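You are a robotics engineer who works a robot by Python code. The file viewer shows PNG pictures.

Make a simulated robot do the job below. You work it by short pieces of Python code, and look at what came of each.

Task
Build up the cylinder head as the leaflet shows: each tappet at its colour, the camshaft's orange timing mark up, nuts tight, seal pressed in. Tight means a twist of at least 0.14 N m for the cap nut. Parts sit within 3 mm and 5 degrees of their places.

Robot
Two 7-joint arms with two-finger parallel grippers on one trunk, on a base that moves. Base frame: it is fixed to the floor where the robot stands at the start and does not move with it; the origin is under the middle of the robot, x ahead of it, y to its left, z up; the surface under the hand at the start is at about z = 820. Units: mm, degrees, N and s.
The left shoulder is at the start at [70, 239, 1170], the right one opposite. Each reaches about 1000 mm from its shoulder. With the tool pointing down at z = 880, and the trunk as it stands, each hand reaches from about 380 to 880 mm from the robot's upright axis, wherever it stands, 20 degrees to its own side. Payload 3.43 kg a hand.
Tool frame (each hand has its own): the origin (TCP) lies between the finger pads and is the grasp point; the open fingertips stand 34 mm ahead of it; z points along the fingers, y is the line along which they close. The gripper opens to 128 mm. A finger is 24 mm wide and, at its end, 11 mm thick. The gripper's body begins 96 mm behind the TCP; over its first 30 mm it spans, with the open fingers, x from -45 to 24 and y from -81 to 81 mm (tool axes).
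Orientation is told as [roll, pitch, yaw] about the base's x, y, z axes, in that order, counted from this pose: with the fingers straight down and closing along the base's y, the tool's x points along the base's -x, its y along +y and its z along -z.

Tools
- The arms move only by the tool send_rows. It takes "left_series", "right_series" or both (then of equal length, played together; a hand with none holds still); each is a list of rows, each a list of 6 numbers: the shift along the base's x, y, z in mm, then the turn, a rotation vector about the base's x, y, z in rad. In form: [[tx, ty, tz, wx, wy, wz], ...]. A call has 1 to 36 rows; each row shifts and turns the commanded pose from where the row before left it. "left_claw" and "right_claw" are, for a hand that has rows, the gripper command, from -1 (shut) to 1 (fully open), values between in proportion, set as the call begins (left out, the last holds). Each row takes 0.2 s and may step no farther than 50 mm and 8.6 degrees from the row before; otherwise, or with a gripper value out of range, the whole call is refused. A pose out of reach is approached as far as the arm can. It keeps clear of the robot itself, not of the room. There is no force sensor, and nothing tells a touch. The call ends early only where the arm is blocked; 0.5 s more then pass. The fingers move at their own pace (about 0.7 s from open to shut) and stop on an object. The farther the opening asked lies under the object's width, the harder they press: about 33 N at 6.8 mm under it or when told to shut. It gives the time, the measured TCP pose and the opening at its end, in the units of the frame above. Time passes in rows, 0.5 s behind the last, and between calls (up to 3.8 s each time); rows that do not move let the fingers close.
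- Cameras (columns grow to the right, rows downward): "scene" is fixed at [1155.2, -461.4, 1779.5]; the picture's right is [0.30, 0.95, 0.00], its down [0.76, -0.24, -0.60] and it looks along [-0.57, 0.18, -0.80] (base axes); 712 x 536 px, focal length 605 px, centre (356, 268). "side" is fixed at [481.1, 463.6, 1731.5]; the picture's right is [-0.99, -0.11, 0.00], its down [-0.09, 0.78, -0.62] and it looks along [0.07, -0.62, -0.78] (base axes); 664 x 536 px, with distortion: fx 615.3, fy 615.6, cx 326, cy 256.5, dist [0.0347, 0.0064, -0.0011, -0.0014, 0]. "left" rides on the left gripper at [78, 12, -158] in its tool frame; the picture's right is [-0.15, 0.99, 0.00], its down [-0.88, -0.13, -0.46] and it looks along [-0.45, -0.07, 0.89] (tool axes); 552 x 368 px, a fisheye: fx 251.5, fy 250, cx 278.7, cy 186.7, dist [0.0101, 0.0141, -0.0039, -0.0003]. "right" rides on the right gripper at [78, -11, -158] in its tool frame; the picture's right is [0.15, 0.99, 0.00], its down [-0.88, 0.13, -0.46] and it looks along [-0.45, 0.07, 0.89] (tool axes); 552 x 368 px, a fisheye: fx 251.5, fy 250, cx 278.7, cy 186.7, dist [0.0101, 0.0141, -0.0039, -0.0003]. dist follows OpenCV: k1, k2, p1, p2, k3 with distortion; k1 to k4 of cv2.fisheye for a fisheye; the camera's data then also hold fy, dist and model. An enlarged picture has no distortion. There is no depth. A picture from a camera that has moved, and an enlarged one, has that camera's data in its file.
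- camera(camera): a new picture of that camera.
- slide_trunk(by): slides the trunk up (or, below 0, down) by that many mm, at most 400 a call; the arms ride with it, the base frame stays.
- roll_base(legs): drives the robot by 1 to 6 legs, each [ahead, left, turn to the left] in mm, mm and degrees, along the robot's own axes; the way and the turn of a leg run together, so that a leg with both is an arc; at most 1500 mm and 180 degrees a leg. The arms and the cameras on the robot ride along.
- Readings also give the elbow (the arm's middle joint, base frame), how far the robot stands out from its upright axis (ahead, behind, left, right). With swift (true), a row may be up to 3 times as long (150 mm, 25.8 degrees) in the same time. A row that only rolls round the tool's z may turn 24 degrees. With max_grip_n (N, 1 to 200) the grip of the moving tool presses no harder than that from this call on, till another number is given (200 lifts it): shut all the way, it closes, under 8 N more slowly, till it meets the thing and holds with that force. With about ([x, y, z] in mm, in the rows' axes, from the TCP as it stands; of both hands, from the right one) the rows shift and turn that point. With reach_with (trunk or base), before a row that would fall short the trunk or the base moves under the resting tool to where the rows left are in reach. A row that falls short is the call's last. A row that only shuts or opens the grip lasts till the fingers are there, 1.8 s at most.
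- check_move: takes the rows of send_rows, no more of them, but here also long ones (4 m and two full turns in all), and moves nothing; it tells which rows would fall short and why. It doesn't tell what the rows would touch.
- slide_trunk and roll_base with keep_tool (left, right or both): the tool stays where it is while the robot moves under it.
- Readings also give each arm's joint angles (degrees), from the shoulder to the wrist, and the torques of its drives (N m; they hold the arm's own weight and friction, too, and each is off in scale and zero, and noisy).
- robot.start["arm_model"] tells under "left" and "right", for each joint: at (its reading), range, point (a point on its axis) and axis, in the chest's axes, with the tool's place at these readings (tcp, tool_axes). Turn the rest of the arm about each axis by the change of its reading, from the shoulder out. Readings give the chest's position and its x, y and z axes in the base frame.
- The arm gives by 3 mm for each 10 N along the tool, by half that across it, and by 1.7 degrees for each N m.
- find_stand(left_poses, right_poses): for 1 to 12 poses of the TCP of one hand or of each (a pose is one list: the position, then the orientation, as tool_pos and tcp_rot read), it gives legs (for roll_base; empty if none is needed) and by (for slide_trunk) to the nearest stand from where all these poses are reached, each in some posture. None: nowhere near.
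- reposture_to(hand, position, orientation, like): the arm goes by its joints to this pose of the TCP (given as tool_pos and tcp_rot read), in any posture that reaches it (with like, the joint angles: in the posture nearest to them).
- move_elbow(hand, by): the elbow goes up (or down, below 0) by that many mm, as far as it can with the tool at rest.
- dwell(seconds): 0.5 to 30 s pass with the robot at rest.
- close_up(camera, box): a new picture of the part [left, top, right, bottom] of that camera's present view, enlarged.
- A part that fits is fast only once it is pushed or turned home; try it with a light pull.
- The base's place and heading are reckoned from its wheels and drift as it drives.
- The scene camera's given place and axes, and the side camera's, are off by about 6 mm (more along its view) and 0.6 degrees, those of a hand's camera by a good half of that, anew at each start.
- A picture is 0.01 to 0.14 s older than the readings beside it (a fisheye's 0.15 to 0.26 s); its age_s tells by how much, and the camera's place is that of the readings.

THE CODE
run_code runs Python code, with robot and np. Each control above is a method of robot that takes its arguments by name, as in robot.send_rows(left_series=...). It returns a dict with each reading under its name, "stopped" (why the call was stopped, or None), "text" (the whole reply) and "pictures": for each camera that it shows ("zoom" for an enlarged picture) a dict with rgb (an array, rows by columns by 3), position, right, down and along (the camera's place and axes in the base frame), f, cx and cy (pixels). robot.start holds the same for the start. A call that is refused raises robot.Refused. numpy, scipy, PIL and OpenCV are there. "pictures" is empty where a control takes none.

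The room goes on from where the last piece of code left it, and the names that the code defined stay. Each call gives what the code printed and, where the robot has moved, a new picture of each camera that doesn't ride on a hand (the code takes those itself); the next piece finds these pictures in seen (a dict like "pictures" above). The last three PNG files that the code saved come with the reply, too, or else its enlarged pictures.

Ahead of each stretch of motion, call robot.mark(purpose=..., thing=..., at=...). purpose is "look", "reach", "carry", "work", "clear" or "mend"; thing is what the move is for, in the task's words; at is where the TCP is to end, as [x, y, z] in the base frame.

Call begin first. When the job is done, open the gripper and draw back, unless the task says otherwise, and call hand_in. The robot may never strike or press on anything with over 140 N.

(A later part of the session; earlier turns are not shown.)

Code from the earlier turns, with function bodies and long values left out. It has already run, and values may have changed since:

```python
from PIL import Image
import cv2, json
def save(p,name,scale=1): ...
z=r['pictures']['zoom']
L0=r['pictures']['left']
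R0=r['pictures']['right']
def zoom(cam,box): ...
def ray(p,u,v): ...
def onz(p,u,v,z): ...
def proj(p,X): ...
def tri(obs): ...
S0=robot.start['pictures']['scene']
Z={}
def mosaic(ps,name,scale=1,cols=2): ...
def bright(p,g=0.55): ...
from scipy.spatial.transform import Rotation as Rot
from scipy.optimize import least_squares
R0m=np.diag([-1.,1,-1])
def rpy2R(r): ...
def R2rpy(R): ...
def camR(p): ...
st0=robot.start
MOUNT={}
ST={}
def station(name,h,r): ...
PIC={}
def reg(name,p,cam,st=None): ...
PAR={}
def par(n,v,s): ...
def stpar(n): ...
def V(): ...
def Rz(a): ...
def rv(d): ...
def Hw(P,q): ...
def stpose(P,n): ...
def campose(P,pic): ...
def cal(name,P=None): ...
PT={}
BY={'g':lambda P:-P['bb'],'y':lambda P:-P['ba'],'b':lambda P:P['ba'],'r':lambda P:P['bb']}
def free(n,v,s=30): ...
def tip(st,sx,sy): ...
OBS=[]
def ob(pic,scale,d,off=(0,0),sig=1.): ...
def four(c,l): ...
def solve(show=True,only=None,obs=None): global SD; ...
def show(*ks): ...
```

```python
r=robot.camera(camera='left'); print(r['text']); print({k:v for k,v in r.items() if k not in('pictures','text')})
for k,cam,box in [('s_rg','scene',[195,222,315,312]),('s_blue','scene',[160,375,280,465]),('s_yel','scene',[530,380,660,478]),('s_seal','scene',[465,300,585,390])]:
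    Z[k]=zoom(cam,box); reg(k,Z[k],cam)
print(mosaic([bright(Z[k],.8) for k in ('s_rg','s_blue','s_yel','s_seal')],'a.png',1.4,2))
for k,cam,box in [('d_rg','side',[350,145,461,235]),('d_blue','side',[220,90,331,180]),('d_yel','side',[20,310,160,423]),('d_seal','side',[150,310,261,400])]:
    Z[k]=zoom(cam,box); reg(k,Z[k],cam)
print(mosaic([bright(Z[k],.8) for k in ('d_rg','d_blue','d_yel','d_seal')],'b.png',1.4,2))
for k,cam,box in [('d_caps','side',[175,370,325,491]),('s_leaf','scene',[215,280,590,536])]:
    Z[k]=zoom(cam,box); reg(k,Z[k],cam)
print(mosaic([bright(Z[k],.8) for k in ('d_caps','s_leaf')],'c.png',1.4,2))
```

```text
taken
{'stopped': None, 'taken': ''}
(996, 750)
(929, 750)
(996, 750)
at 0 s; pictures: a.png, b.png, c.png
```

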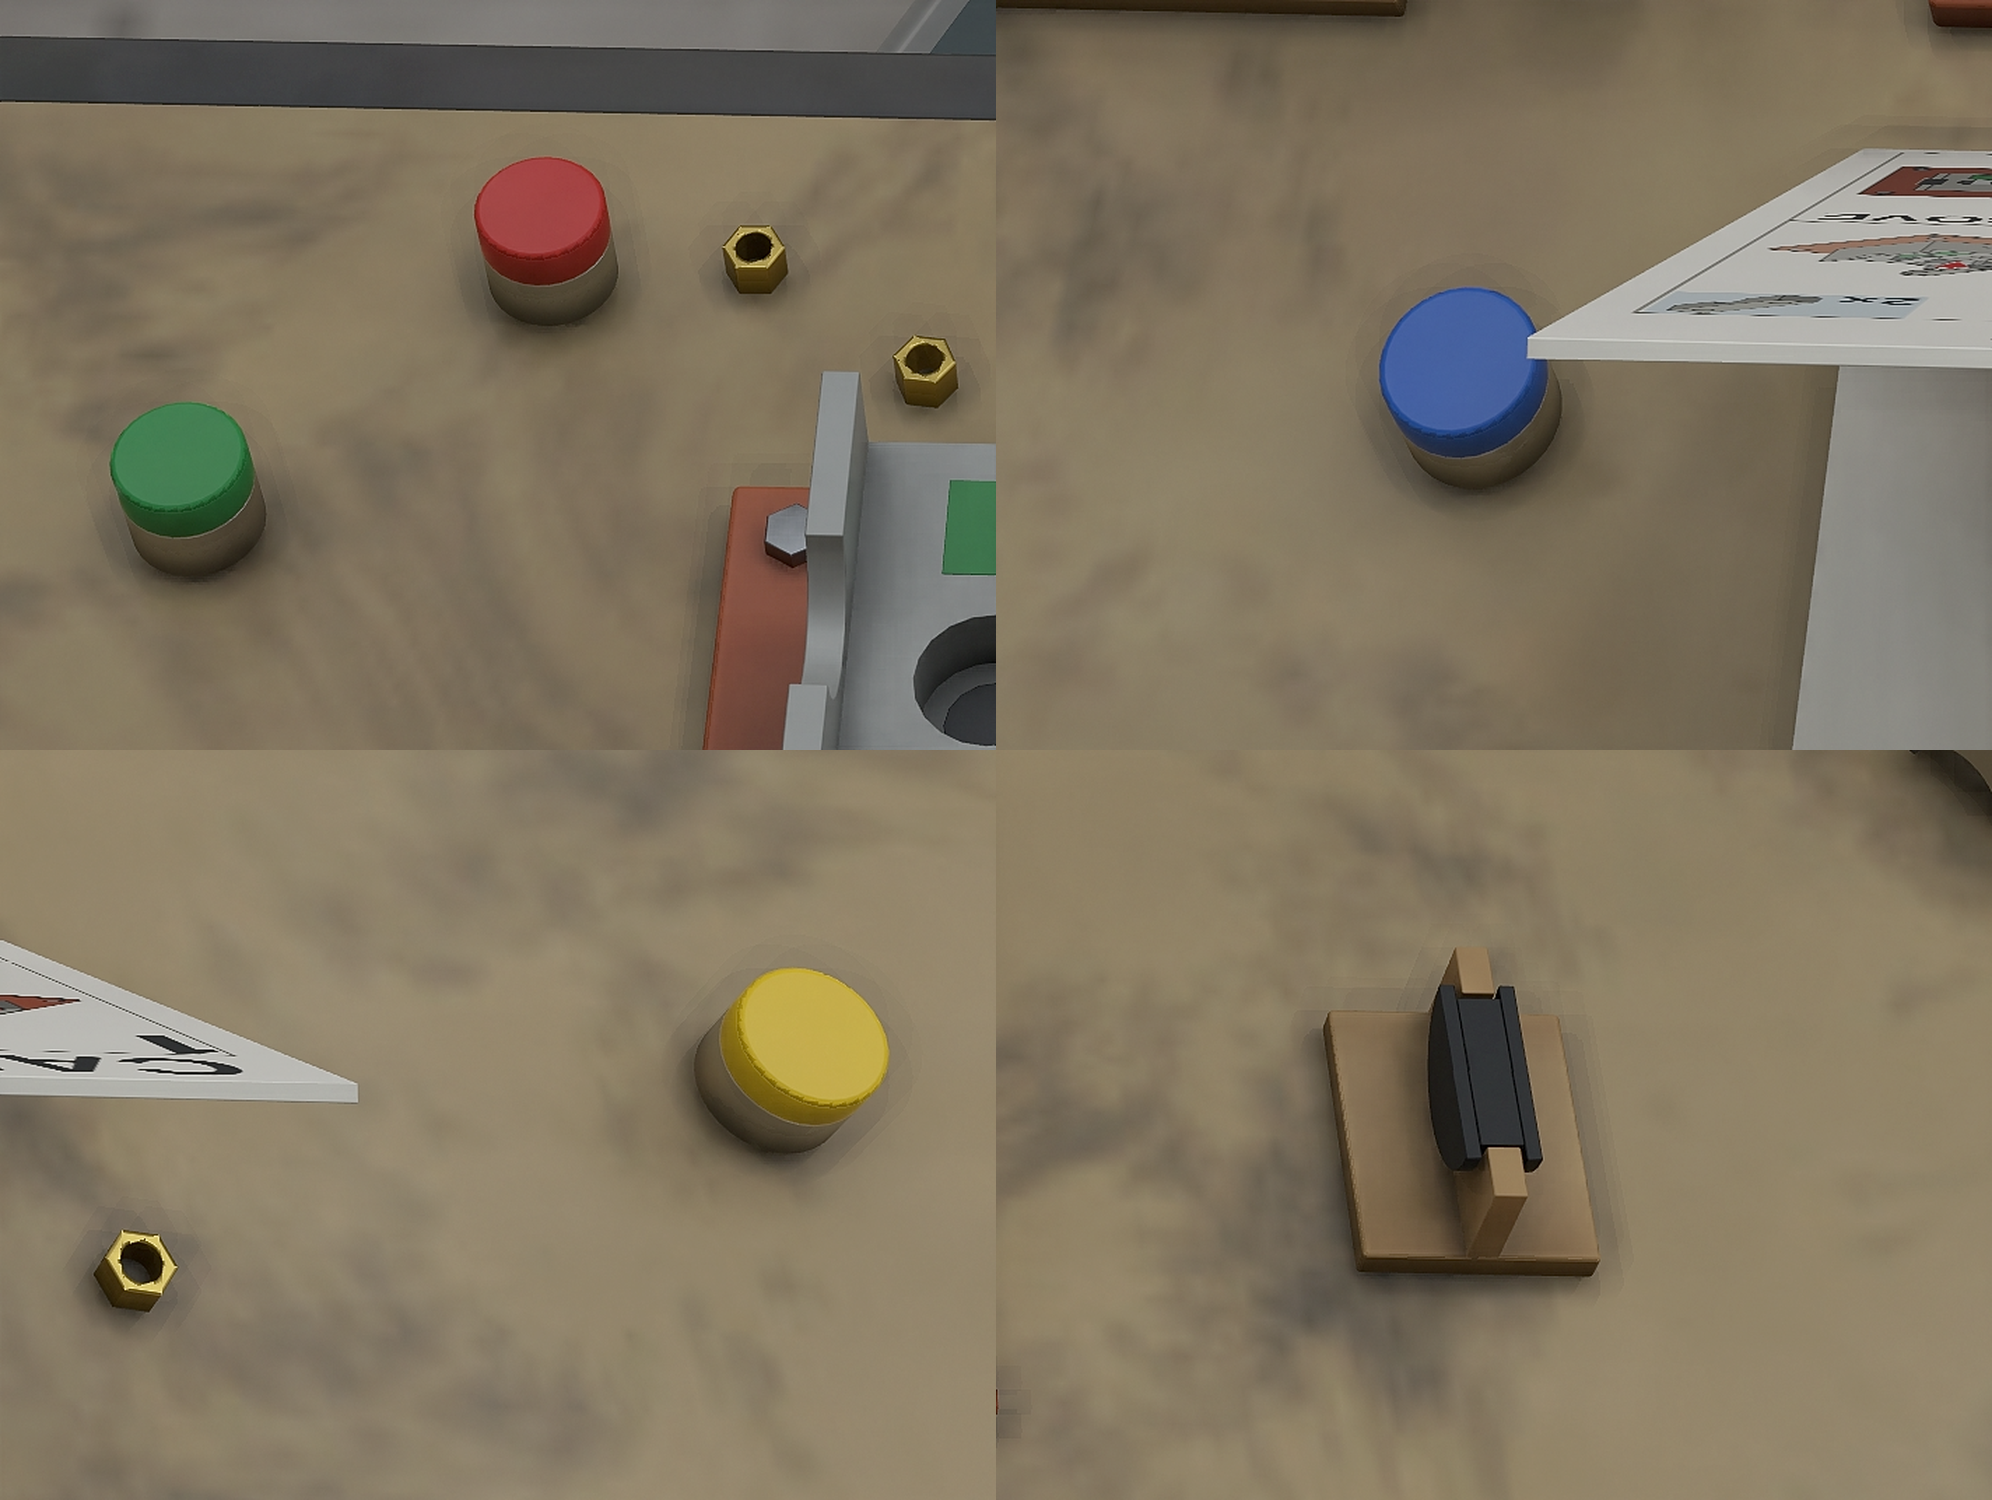

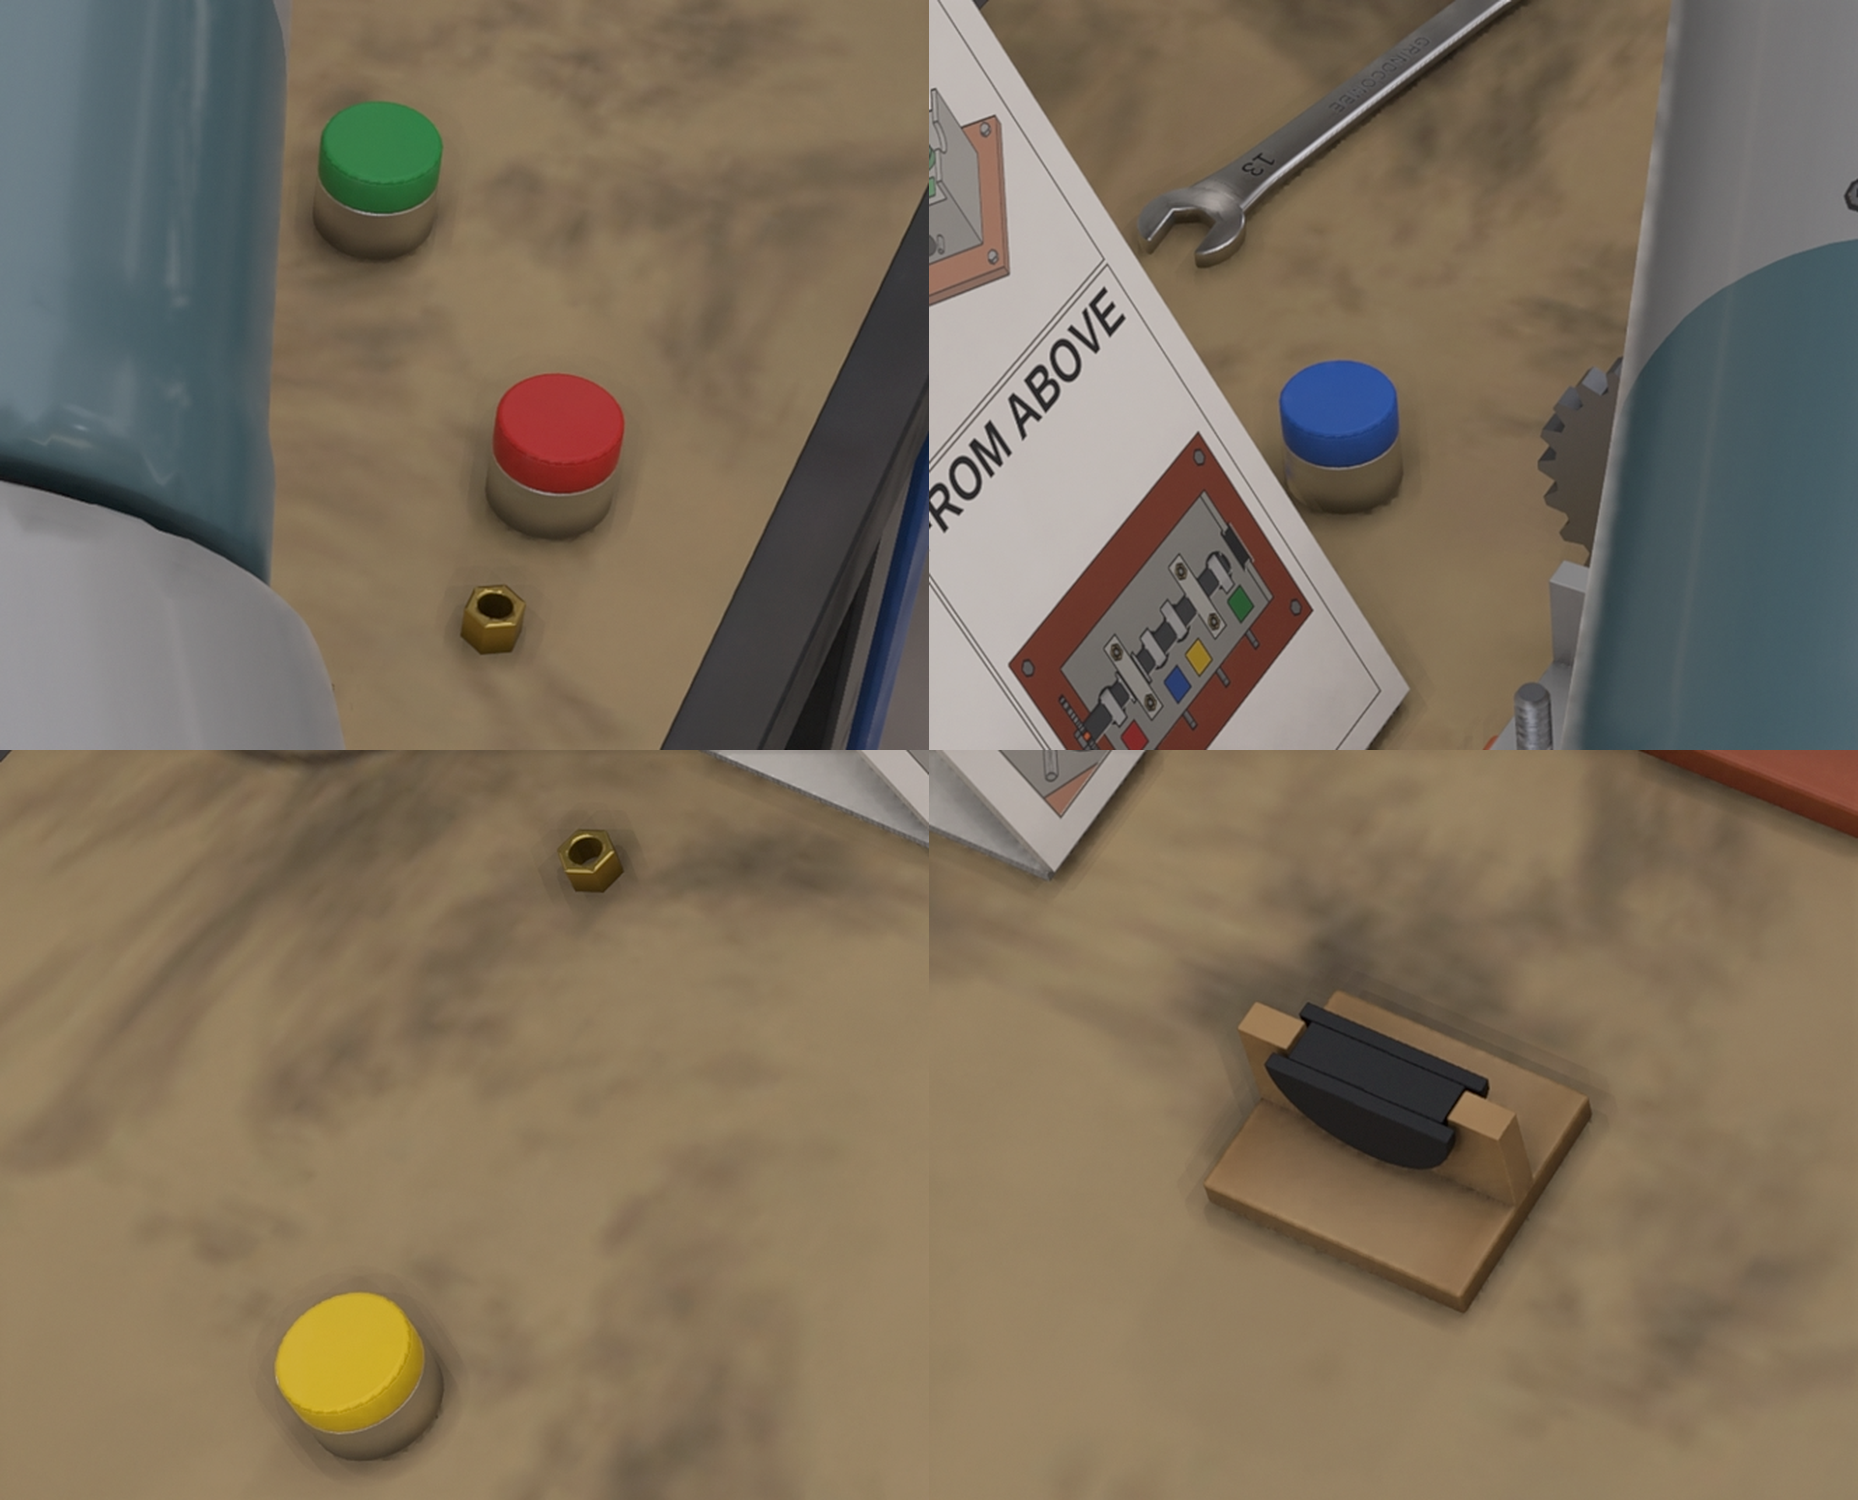

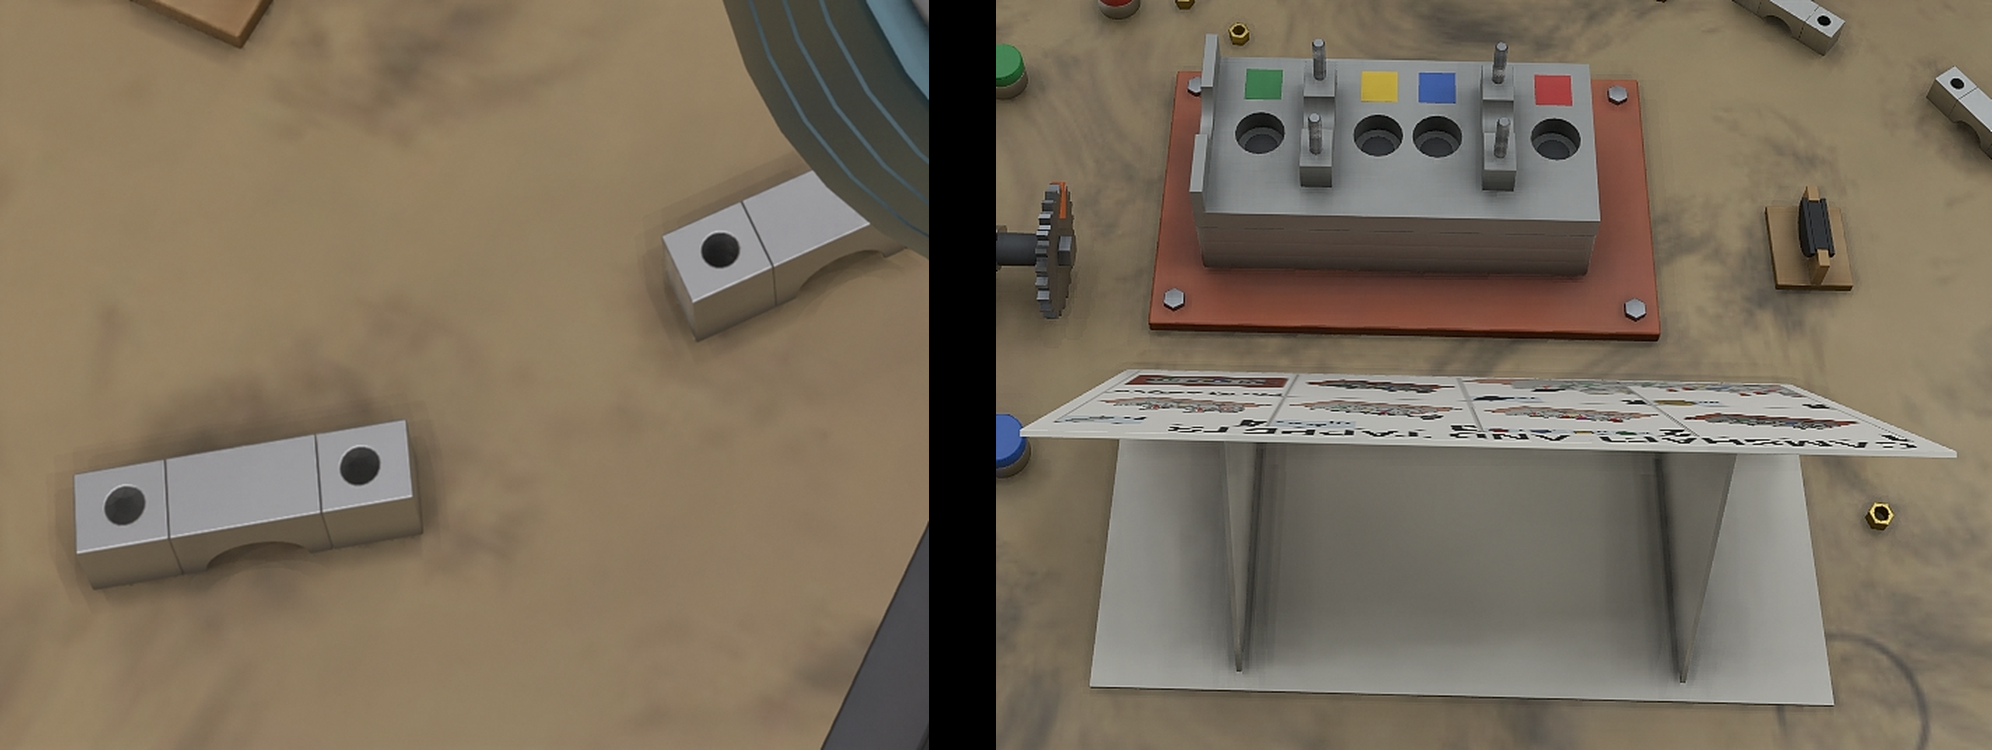

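```python
par('zt',845,10);par('zn',828,10);par('zc',840,10)
def flat(n,v,zk):
    par('p_'+n,v[:2],30); PT[n]=lambda P,n=n,zk=zk:np.r_[P['p_'+n],P[zk]]
for n,v in dict(n1=[408,-374],n2=[453,-343],n3=[508,-30],n4=[915,-65]).items(): flat(n,v,'zn')
for n,v in dict(tr=[395,-422],tg=[442,-515],tb=[720,-565],ty=[920,85]).items(): flat(n,v,'zt')
for n,v in dict(c1a=[530,30],c1b=[570,70],c2a=[660,120],c2b=[700,150]).items(): flat(n,v,'zc')
reg('dleaf',z,'side')
ob('s_rg',1.4,{'tr':(541.5,208),'tg':(180.5,456),'n1':(754,247),'n2':(924,358),'wall_no':(823,372),'wall_ni':(858,373),'notch_no':(806,534),'notch_ni':(843,535),'notch_fo':(790,684),'notch_fi':(827,685)})
ob('s_blue',1.4,{'tb':(1461,361)},off=(996,0))
ob('s_yel',1.4,{'ty':(812,1036),'n4':(141,1259)},off=(0,750))
ob('d_rg',1.4,{'tg':(381,143),'tr':(560,419),'n1':(494,605)})
ob('d_blue',1.4,{'tb':(1338.5,400)},off=(929,0))
ob('d_yel',1.4,{'ty':(346,1353),'n4':(586,851)},off=(0,750))
ob('Rhead',2.5,{'tr':(362,121),'tg':(61,224)})
ob('caps',2,{'c1a':(394,159),'c1b':(577,269),'c2a':(948,444),'c2b':(1114,599),'n3':(127,174)})
ob('d_caps',1.4,{'c1b':(720,249),'c2a':(360,465.5),'c2b':(125,505)})
ob('Lf2',1.5,{'c1a':(1026,60),'c1b':(1141.5,225.5)},off=(828,0))
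for n in ('lfTL','lfTR','lfBL','lfBR'): free(n,[850,-300,950],500)
ob('s_leaf',1.4,{'lfTL':(1956,452),'lfTR':(1021,431),'lfBL':(1790,384),'lfBR':(1128,370)},off=(996,0))
ob('dleaf',1,{'lfTL':(113,281),'lfTR':(401,11),'lfBR':(547,244),'lfBL':(339,521)},sig=1.5)
for n in ('se1','se2','se3','se4','sh1','sh2','sb1'): free(n,[740,-25,860],100)
# seal top corners: near/-y, near/+y, far/+y, far/-y
ob('s_seal',1.4,{'se1':(1440,986),'se2':(1513,987),'se3':(1542,1159),'se4':(1465,1158),'sh1':(1485,948),'sh2':(1526,1196),'sb1':(1598,1261)},off=(996,750))
ob('d_seal',1.4,{'se1':(1487,1079),'se2':(1448,1138),'se3':(1266,1062),'se4':(1307,1003),'sh1':(1499,1138),'sh2':(1239,1026),'sb1':(1205,1187)},off=(929,750))
solve(); show(*[k for k in PAR if k[:2] in('p_','c_') or k in('H','zt','zn','zc')])
P=V()
def toH(X,P=None):
    P=P or V(); return Rz(P['H'][3]).T@(np.array(X)-P['H'][:3])
for n in PT:
    if 'p_'+n in PAR: print(n,toH(PT[n](P)).round(1))
```

```text
head 40 rms 0.30 []
Lhead 31 rms 0.34 []
Rhead 21 rms 0.34 []
Dhead 8 rms 0.37 []
Lf1 2 rms 0.23 []
Lf2 4 rms 0.08 []
Rf1 2 rms 0.16 []
Rf2 2 rms 0.35 []
sR 2 rms 0.42 []
sL 3 rms 0.39 []
s_rg 10 rms 0.33 []
s_blue 1 rms 0.23 []
s_yel 2 rms 0.32 []
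d_rg 3 rms 0.26 []
d_blue 1 rms 0.53 []
d_yel 2 rms 0.43 []
caps 5 rms 0.18 []
d_caps 3 rms 0.16 []
s_leaf 4 rms 0.26 []
dleaf 4 rms 0.54 []
s_seal 7 rms 0.46 []
d_seal 7 rms 0.43 []
c_scene [ 1.44  3.6   4.96 -0.48 -0.19 -0.22] [1.82 1.62 2.11 0.09 0.1  0.08]
c_side [-3.32  1.97 -4.83  0.51  0.24  0.26] [1.89 1.84 2.22 0.08 0.09 0.09]
c_left [ 1.22 -1.15 -3.99 -0.13  0.09  0.12] [0.54 0.66 0.91 0.15 0.12 0.1 ]
c_right [-0.08 -2.12  1.92 -0.01  0.22 -0.14] [0.57 0.72 0.95 0.17 0.13 0.1 ]
H [ 623.74 -270.15  903.21  -18.64] [0.68 0.55 1.17 0.1 ]
p_n1 [ 408.88 -374.15] [0.84 0.69]
p_n2 [ 453.01 -343.59] [0.82 0.66]
p_n3 [507.95 -30.59] [0.91 0.95]
p_tr [ 395.98 -420.97] [0.88 0.74]
p_tg [ 442.47 -514.05] [0.91 0.86]
zt [844.89] [1.32]
zn [828.01] [1.36]
zc [841.92] [1.37]
p_n4 [917.77 -65.48] [1.16 1.06]
p_tb [ 721.29 -561.68] [1. 1.]
p_ty [920.64  85.16] [1.25 1.27]
p_c1a [533.66  32.93] [0.85 0.99]
p_c1b [581.42  62.6 ] [0.85 1.02]
p_c2a [659.55 127.1 ] [0.98 1.16]
p_c2b [713.34 142.76] [1.04 1.22]
p_lfTL [ 967.34 -127.66 1084.56] [1.32 1.28 1.52]
p_lfTR [ 832.18 -525.65 1082.71] [1.37 1.17 1.89]
p_lfBL [825.59 -81.47 827.48] [1.29 1.25 2.12]
p_lfBR [ 690.73 -477.93  823.52] [1.4  1.18 2.43]
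p_se1 [716.86 -24.4  852.05] [0.87 0.91 1.34]
p_se2 [721.64 -10.18 852.59] [0.9  0.94 1.35]
p_se3 [760.89 -23.13 852.49] [0.93 0.94 1.33]
p_se4 [756.   -37.75 851.86] [0.92 0.92 1.34]
p_sh1 [711.5  -11.36 852.71] [0.88 0.92 1.34]
p_sh2 [767.99 -30.38 852.91] [0.93 0.94 1.33]
p_sb1 [774.57  -9.59 824.43] [0.96 0.98 1.39]
n1 [-170.4 -167.2  -75.2]
n2 [-138.3 -124.2  -75.2]
n3 [-186.3  190.   -75.2]
tr [-167.6 -215.7  -58.3]
tg [ -93.8 -289.   -58.3]
n4 [213.2 287.9 -75.2]
tb [ 185.6 -245.1  -58.3]
ty [167.8 431.6 -58.3]
c1a [-182.2  258.4  -61.3]
c1b [-146.4  301.8  -61.3]
c2a [-93.  387.9 -61.3]
c2b [-47.1 419.9 -61.3]
lfTL [280.  244.8 181.3]
lfTR [ 279.2 -175.5  179.5]
lfBL [131.  243.3 -75.7]
lfBR [ 129.9 -175.5  -79.7]
se1 [  9.7 262.6 -51.2]
se2 [  9.7 277.6 -50.6]
se3 [ 51.  277.9 -50.7]
se4 [ 51.1 262.5 -51.3]
sh1 [  0.5 273.3 -50.5]
sh2 [ 60.1 273.3 -50.3]
sb1 [ 59.7 295.1 -78.8]
at 0 s; pictures: none, as the robot has not moved
```

```python
for k,cam,box,st in [('L_cam','left',[45,135,145,235],'L0'),('R_cam','right',[165,145,257,237],'R0'),('R_cam2','right',[115,115,207,207],'R0')]:
    Z[k]=zoom(cam,box); reg(k,Z[k],cam,st)
print(mosaic([bright(Z[k],.7) for k in ('L_cam','R_cam','R_cam2')],'a.png',1.6,2))
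Z['s_spr']=zoom('scene',[150,303,269,393]); reg('s_spr',Z['s_spr'],'scene'); save({'rgb':bright(Z['s_spr'],.7)},'b.png',2)
```

```text
(883, 883)
at 0 s; pictures: a.png, b.png
```

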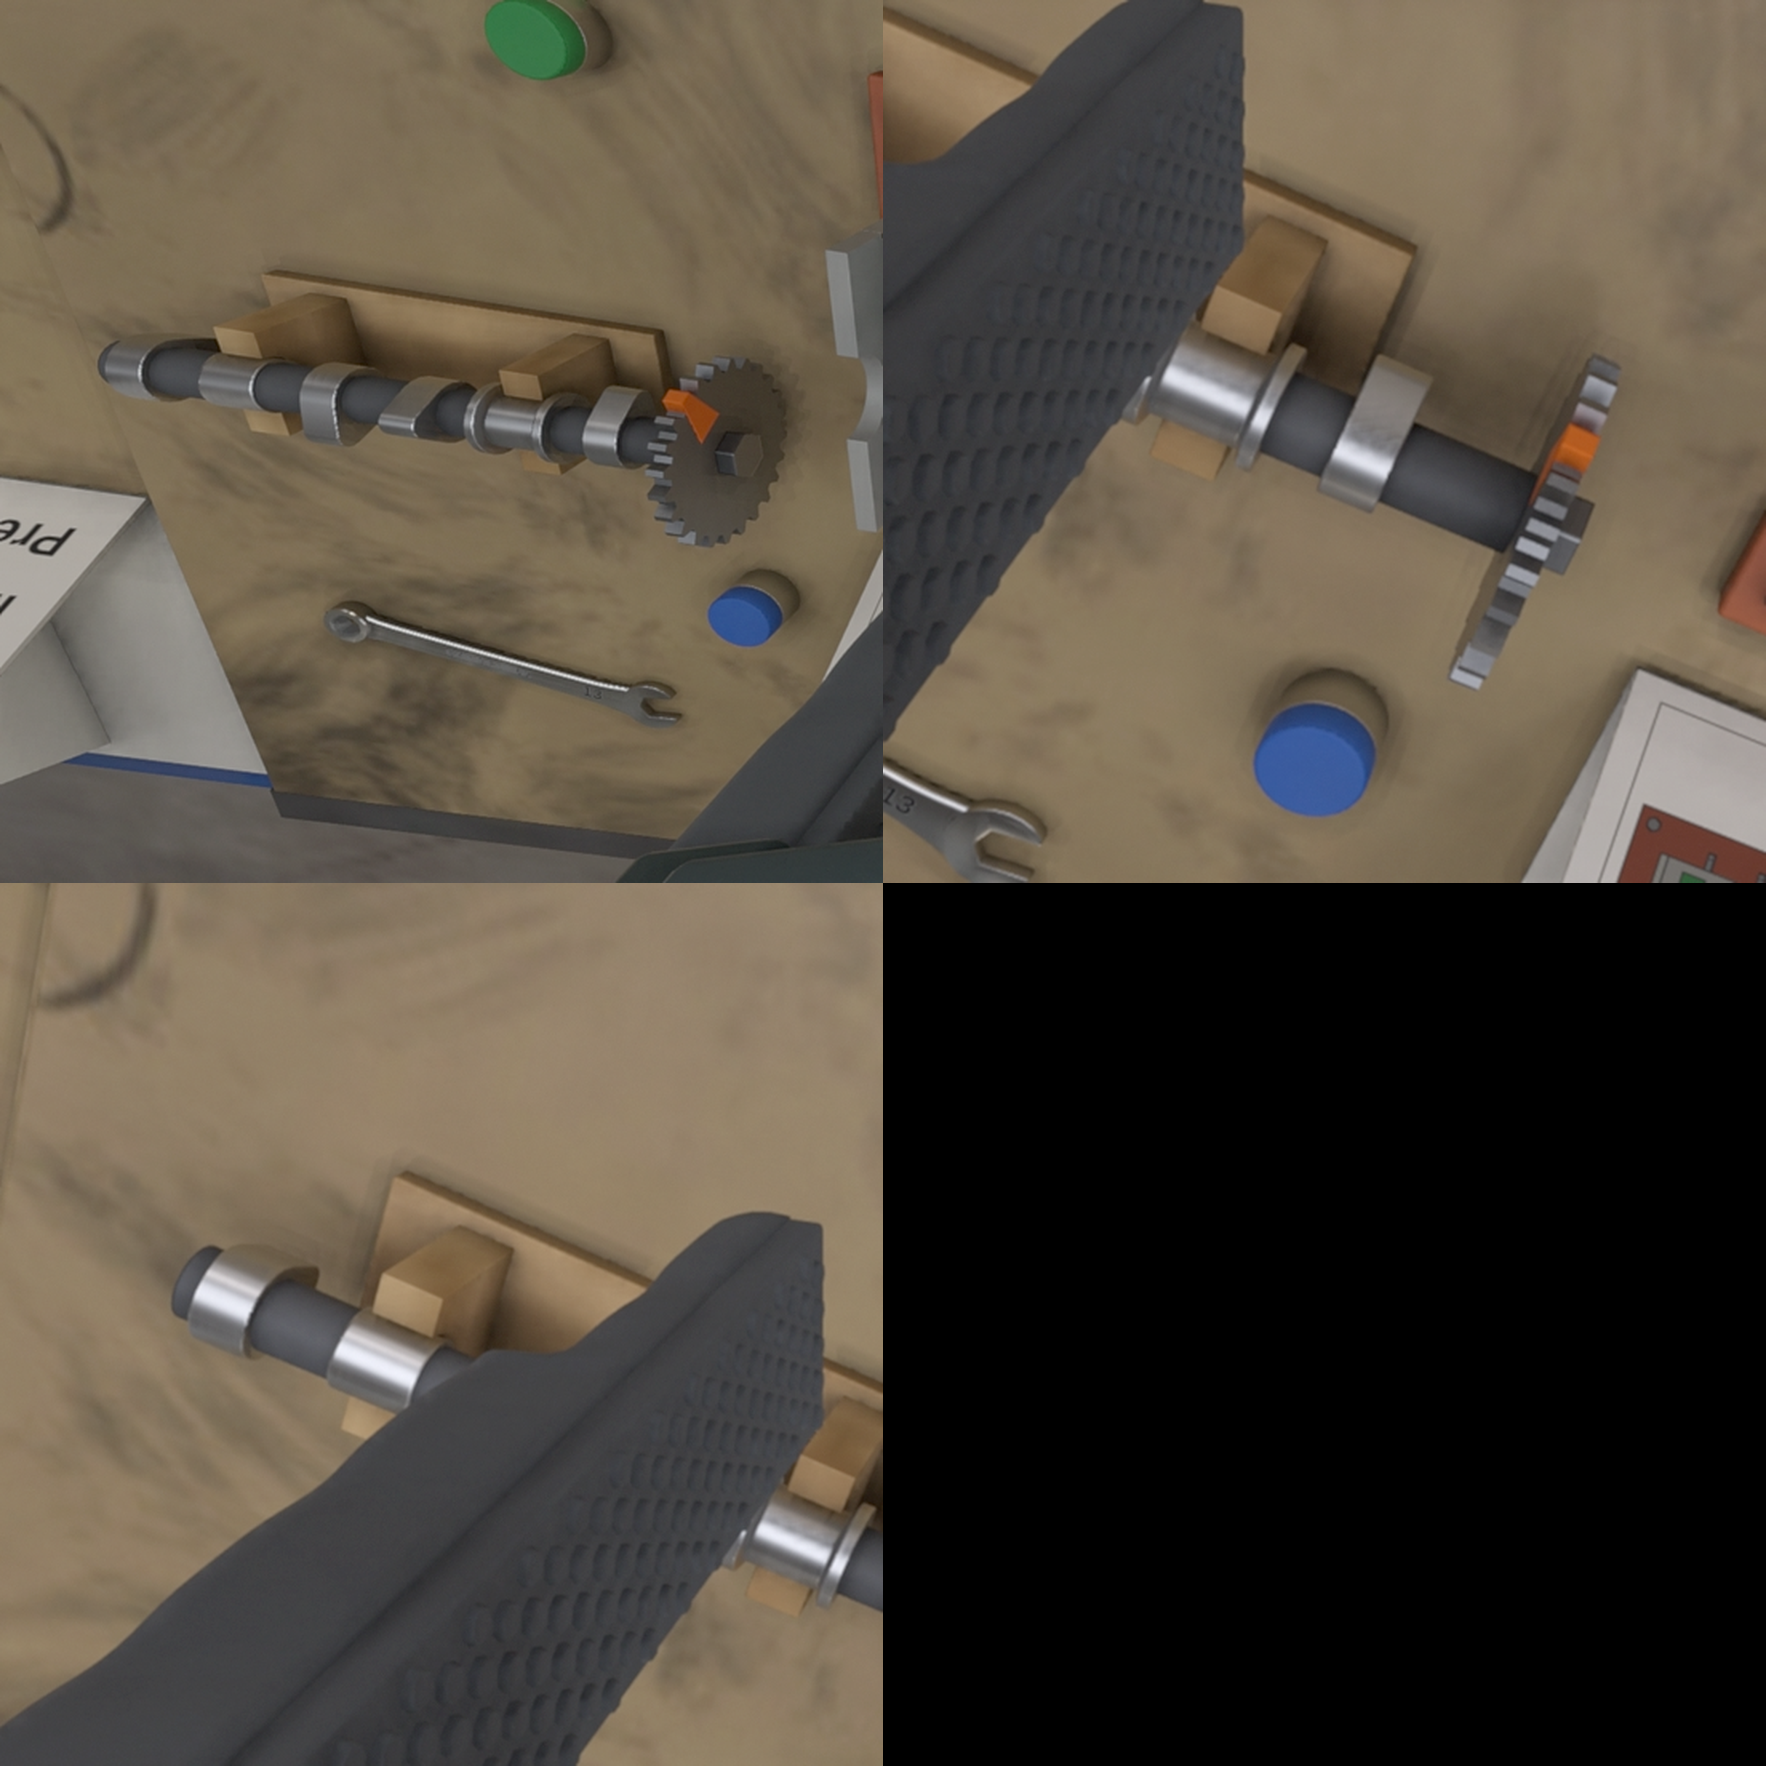

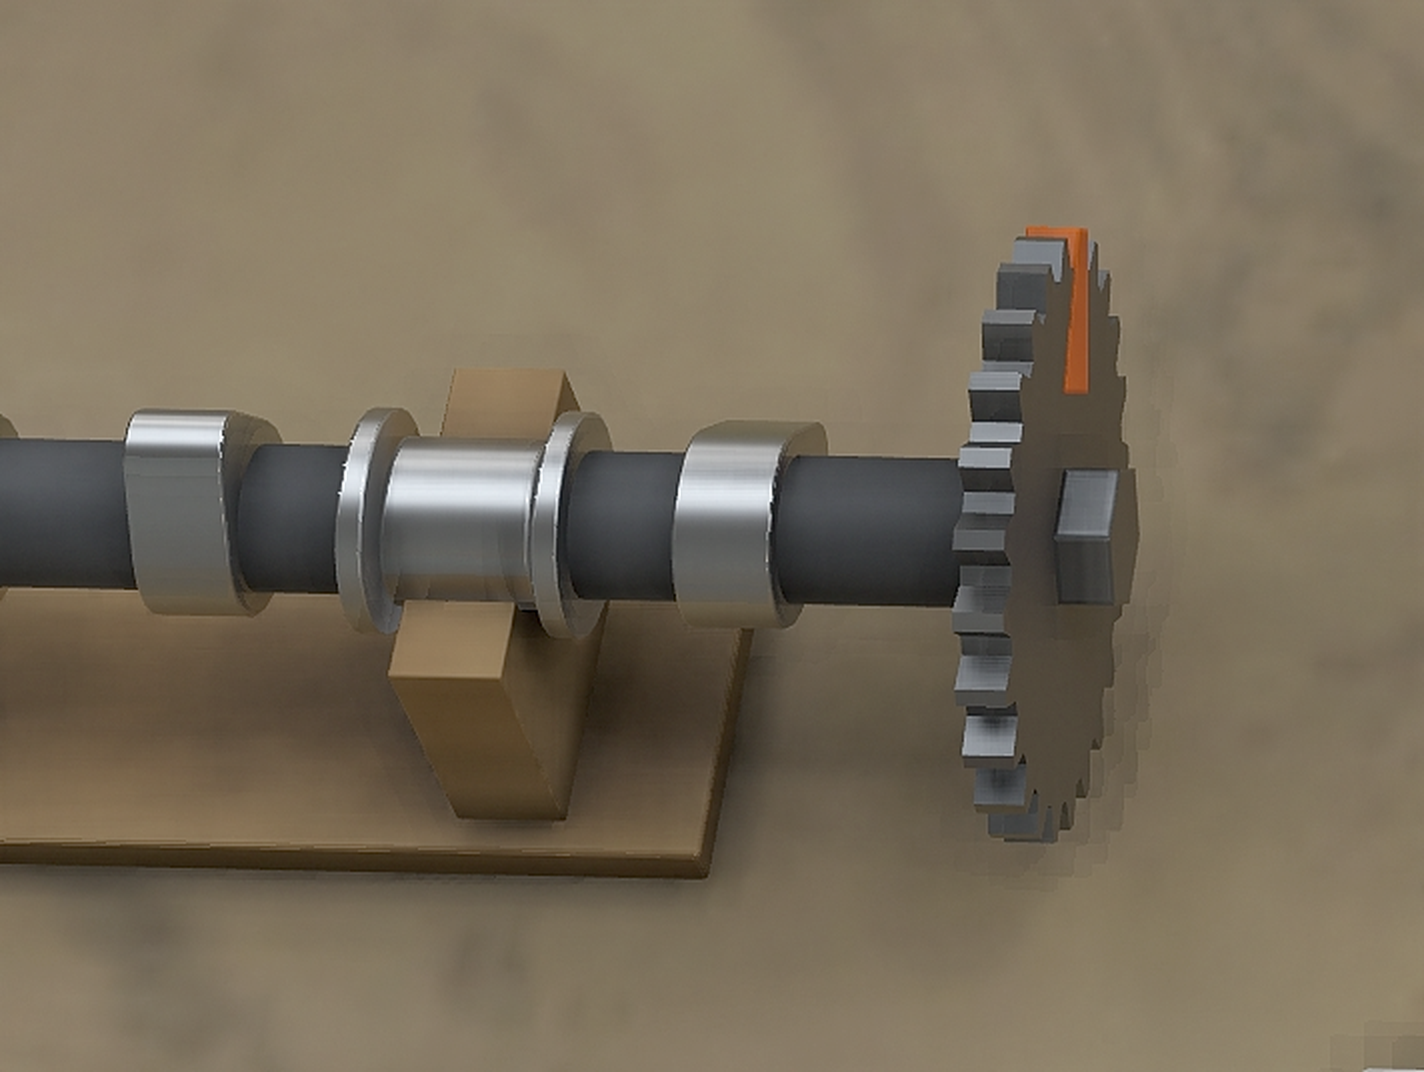

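```python
def T(*l):
    X,e=tri([(cal(n),(u-(o[0] if o else 0))/s,(v-(o[1] if o else 0))/s) for n,s,u,v,*o in l]); return toH(X).round(1),e
print('mark top',T(('s_spr',2,1057,229),('L_cam',1.6,673,397),('R_cam',1.6,1579,440,883,0)))
print('hex face',T(('s_spr',2,1124,536),('L_cam',1.6,748,456)))
print('mark inner',T(('s_spr',2,1087,391),('L_cam',1.6,710,428)))
print('crad r near +y',T(('s_spr',2,565,370),('L_cam',1.6,538,375),('R_cam',1.6,1280,314,883,0)))
print('crad r near -y',T(('s_spr',2,455,369),('L_cam',1.6,500,371),('R_cam',1.6,1215,286,883,0)))
print('crad r far +y',T(('s_spr',2,500,679),('L_cam',1.6,558,474),('R_cam',1.6,1214,478,883,0)))
print('crad r far -y',T(('s_spr',2,388,676),('L_cam',1.6,524,470),('R_cam',1.6,1152,454,883,0)))
print('crad g near +y',T(('cam',2,402,339),('L_cam',1.6,249,331),('R_cam2',1.6,443,1299,0,883)))
print('crad g near -y',T(('cam',2,329,337),('L_cam',1.6,214,326),('R_cam2',1.6,383,1274,0,883)))
print('crad g far -y',T(('cam',2,272,541),('L_cam',1.6,251,432),('R_cam2',1.6,342,1428,0,883)))
print('tb',T(('s_blue',1.4,1461,361,996,0),('L_cam',1.6,743,617),('R_cam',1.6,1314,768,883,0)))
def onH(n,s,u,v,zH,o=(0,0)): return toH(onz(cal(n),(u-o[0])/s,(v-o[1])/s,zH+V()['H'][2])).round(1)
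print('pedestal')
print(T(('head',2,989,528),('Dhead',2,488,417)),T(('head',2,986,434),('Dhead',2,569,444),('Lhead',2.5,894,968)),T(('head',2,904,347),('Lhead',2.5,829,882)),T(('head',2,981,262),('Lhead',2.5,912,795)),T(('head',2,903,259),('Lhead',2.5,837,785)))
print('bore dia',onH('head',2,272,433,0),onH('head',2,399,433,0))
print('tappet dia',onH('s_rg',1.4,475,210,-59),onH('s_rg',1.4,609,210,-59))
print('cap',[onH('caps',2,u,v,-61.3) for u,v in [(942,396),(888,431),(1123,652),(1178,617),(929,444),(967,444)]])
```

```text
mark top (array([  32.8, -223.3,  -11.5]), [0.6, 0.5, 0.0])
hex face (array([  70.3, -211.6,  -33.3]), [0.1, 0.1])
mark inner (array([  52.4, -218.3,  -23. ]), [0.8, 0.8])
crad r near +y (array([  45.3, -295.8,  -33.1]), [0.2, 0.5, 0.6])
crad r near -y (array([  45.7, -311.4,  -33. ]), [0.1, 0.2, 0.2])
crad r far +y (array([  94.6, -296.1,  -33. ]), [0.6, 0.9, 0.5])
crad r far -y (array([  94.9, -311.3,  -32.9]), [0.3, 0.4, 0.5])
crad g near +y (array([  44.9, -410.2,  -32.5]), [0.6, 1.1, 0.7])
crad g near -y (array([  45.2, -425.7,  -32.9]), [0.3, 0.6, 0.6])
crad g far -y (array([  95. , -425.3,  -32.4]), [0.1, 0.3, 0.2])
tb (array([ 185.1, -245. ,  -59.4]), [0.4, 1.2, 1.1])
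pedestal
(array([39.5, 67.1, 23.9]), [0.2, 0.2]) (array([12.5, 66.8, 24.3]), [0.2, 0.2, 0.3]) (array([-11.6,  47.3,  26.1]), [0.1, 0.1]) (array([-39.7,  66.8,  24. ]), [0.4, 0.4]) (array([-39.5,  47.3,  24.8]), [0.2, 0.2])
bore dia [   0.6 -111.     0. ] [ -0.1 -79.    0. ]
tappet dia [-167.1 -231.3  -59. ] [-167.9 -199.7  -59. ]
cap [array([-108. ,  389.1,  -61.3]), array([-96.7, 373.3, -61.3]), array([-31.7, 418.7, -61.3]), array([-42.2, 434.4, -61.3]), array([-93. , 382.9, -61.3]), array([-93.2, 392.6, -61.3])]
at 0 s; pictures: none, as the robot has not moved
```

```python
from scipy.ndimage import map_coordinates, gaussian_filter, gaussian_filter1d
def circ(c,r,n=72,R=np.eye(3),a0=0,a1=360):
    a=np.radians(np.linspace(a0,a1,n)); return np.array(c,float)+(np.stack([r*np.cos(a),r*np.sin(a),0*a],1))@R.T
def seg(a,b,n=20,trim=0.): 
    t=np.linspace(trim,1-trim,n)[:,None]; return np.array(a,float)*(1-t)+np.array(b,float)*t
def edges(p,uv,s):
    if 'sm' not in p: p['sm']=gaussian_filter(np.sqrt(np.asarray(p['rgb'],float)/255)*255,(0.7,0.7,0))
    im=p['sm']; t=np.gradient(uv,axis=0); t/=np.linalg.norm(t,axis=1)[:,None]+1e-9; n=np.stack([t[:,1],-t[:,0]],1)
    k=np.arange(-s,s+.01,.25); q=uv[:,None]+k[None,:,None]*n[:,None]
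    prof=np.stack([map_coordinates(im[...,c],[q[...,1]-.5,q[...,0]-.5],order=1,mode='nearest') for c in range(3)],-1)
    g=np.linalg.norm(gaussian_filter1d(prof,2,axis=1,order=1),axis=2)*4
    i=g.argmax(1); ok=(i>0)&(i<len(k)-1)&(g.max(1)>2.0)&(uv[:,0]>s)&(uv[:,1]>s)&(uv[:,0]<im.shape[1]-s)&(uv[:,1]<im.shape[0]-s)
    return uv+k[i][:,None]*n,n,ok
def fit(items,x0,searches=(8,4,2.5),verbose=True):
    # items: list of (calibrated picture, function x -> list of polylines)
    x=np.array(x0,float)
    for s in searches:
        E=[[edges(p,proj(p,l),s) for l in f(x)] for p,f in items]
        def res(x): return np.concatenate([(((proj(p,l)-e)*n).sum(1))[ok] for (p,f),Ee in zip(items,E) for l,(e,n,ok) in zip(f(x),Ee)])
        r=least_squares(res,x,loss='cauchy',f_scale=max(.5,s/6)); x=r.x
    if verbose: print('  fit',x.round(2),'n',len(r.fun),'med',np.median(abs(r.fun)).round(2))
    return x
def over(p,lines,scale=1.5,g=.7,col=(0,255,255),crop=None):
    im=np.array(Image.fromarray(bright(p,g)).resize((int(p['rgb'].shape[1]*scale),int(p['rgb'].shape[0]*scale)),Image.LANCZOS))
    for l in lines:
        c=col
        if isinstance(l,tuple): l,c=l
        uv=proj(p,l)*scale-.5
        if len(uv)==1: cv2.drawMarker(im,tuple(int(round(a)) for a in uv[0]),c,cv2.MARKER_CROSS,10,1)
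        else: cv2.polylines(im,[np.round(np.clip(uv,-1e4,1e4)*16).astype(np.int32)],False,c,1,cv2.LINE_AA,4)
    return im
P=V()
for c in 'gybr':
    fit([(cal(n),lambda x:[circ([x[0],x[1],P['H'][2]],x[2])]) for n in ['head']],np.r_[PT['bore_'+c](P)[:2],16])
fit([(cal('Lhead'),lambda x:[circ([x[0],x[1],P['H'][2]],x[2])])],np.r_[PT['bore_r'](P)[:2],16],(4,2))
def HW(q): 
    P=V(); return P['H'][:3]+np.array(q,float)@Rz(P['H'][3]).T
def lobe(ang,y,rb=14,rn=5,d=16):
    a=np.radians(np.linspace(0,360,73)); n=np.stack([np.sin(a),np.cos(a)],1); c=d*np.array([np.sin(np.radians(ang)),np.cos(np.radians(ang))])
    q=np.where((n@c+rn>rb)[:,None],c+rn*n,rb*n); return np.stack([q[:,0],0*a+y,q[:,1]],1)
RY=np.array([[1,0,0],[0,0,1],[0,-1,0.]])
def camlines(roll):
    L=[]
    for y,a in ((19,45),(-19,135),(-95,225),(95,315)):
        for e in (-7,7): L.append(lobe(a+roll,y+e))
    for y in (42.5,45.5,68.5,71.5): L.append(circ([0,y,0],16.5,R=RY))
    for y in (-68,-46): L.append(circ([0,y,0],12,R=RY))
    L.append(circ([0,-108,0],11,R=RY))
    for y in (134,141): L.append(circ([0,y,0],42,R=RY))
    L.append(np.array([[0,137.5,0],[44*np.sin(np.radians(roll)),137.5,44*np.cos(np.radians(roll))]]))
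    return L
c0=np.array([70.2,-360.7,-33.1])
Ls=[HW(l+c0) for l in camlines(-60)]
Image.fromarray(over(cal('cam'),Ls,2.5)).save('a.png')
mosaic([over(cal('L_cam'),Ls,1.8),over(cal('R_cam'),Ls,1.8)],'b.png')
from PIL import ImageDraw
Image.fromarray(over(cal('s_rg'),[circ(PT[n](P)-[0,0,d],15.5) for n in('tr','tg') for d in(0,26)],2.5)).save('c.png')
```

```text
fit [ 593.46 -360.31   15.95] n 72 med 0.02
  fit [ 617.83 -288.18   15.94] n 72 med 0.03
  fit [ 630.   -252.11   15.95] n 72 med 0.01
  fit [ 654.37 -180.     15.93] n 72 med 0.01
  fit [ 654.52 -180.2    15.78] n 72 med 0.02
at 0 s; pictures: a.png, b.png, c.png
```

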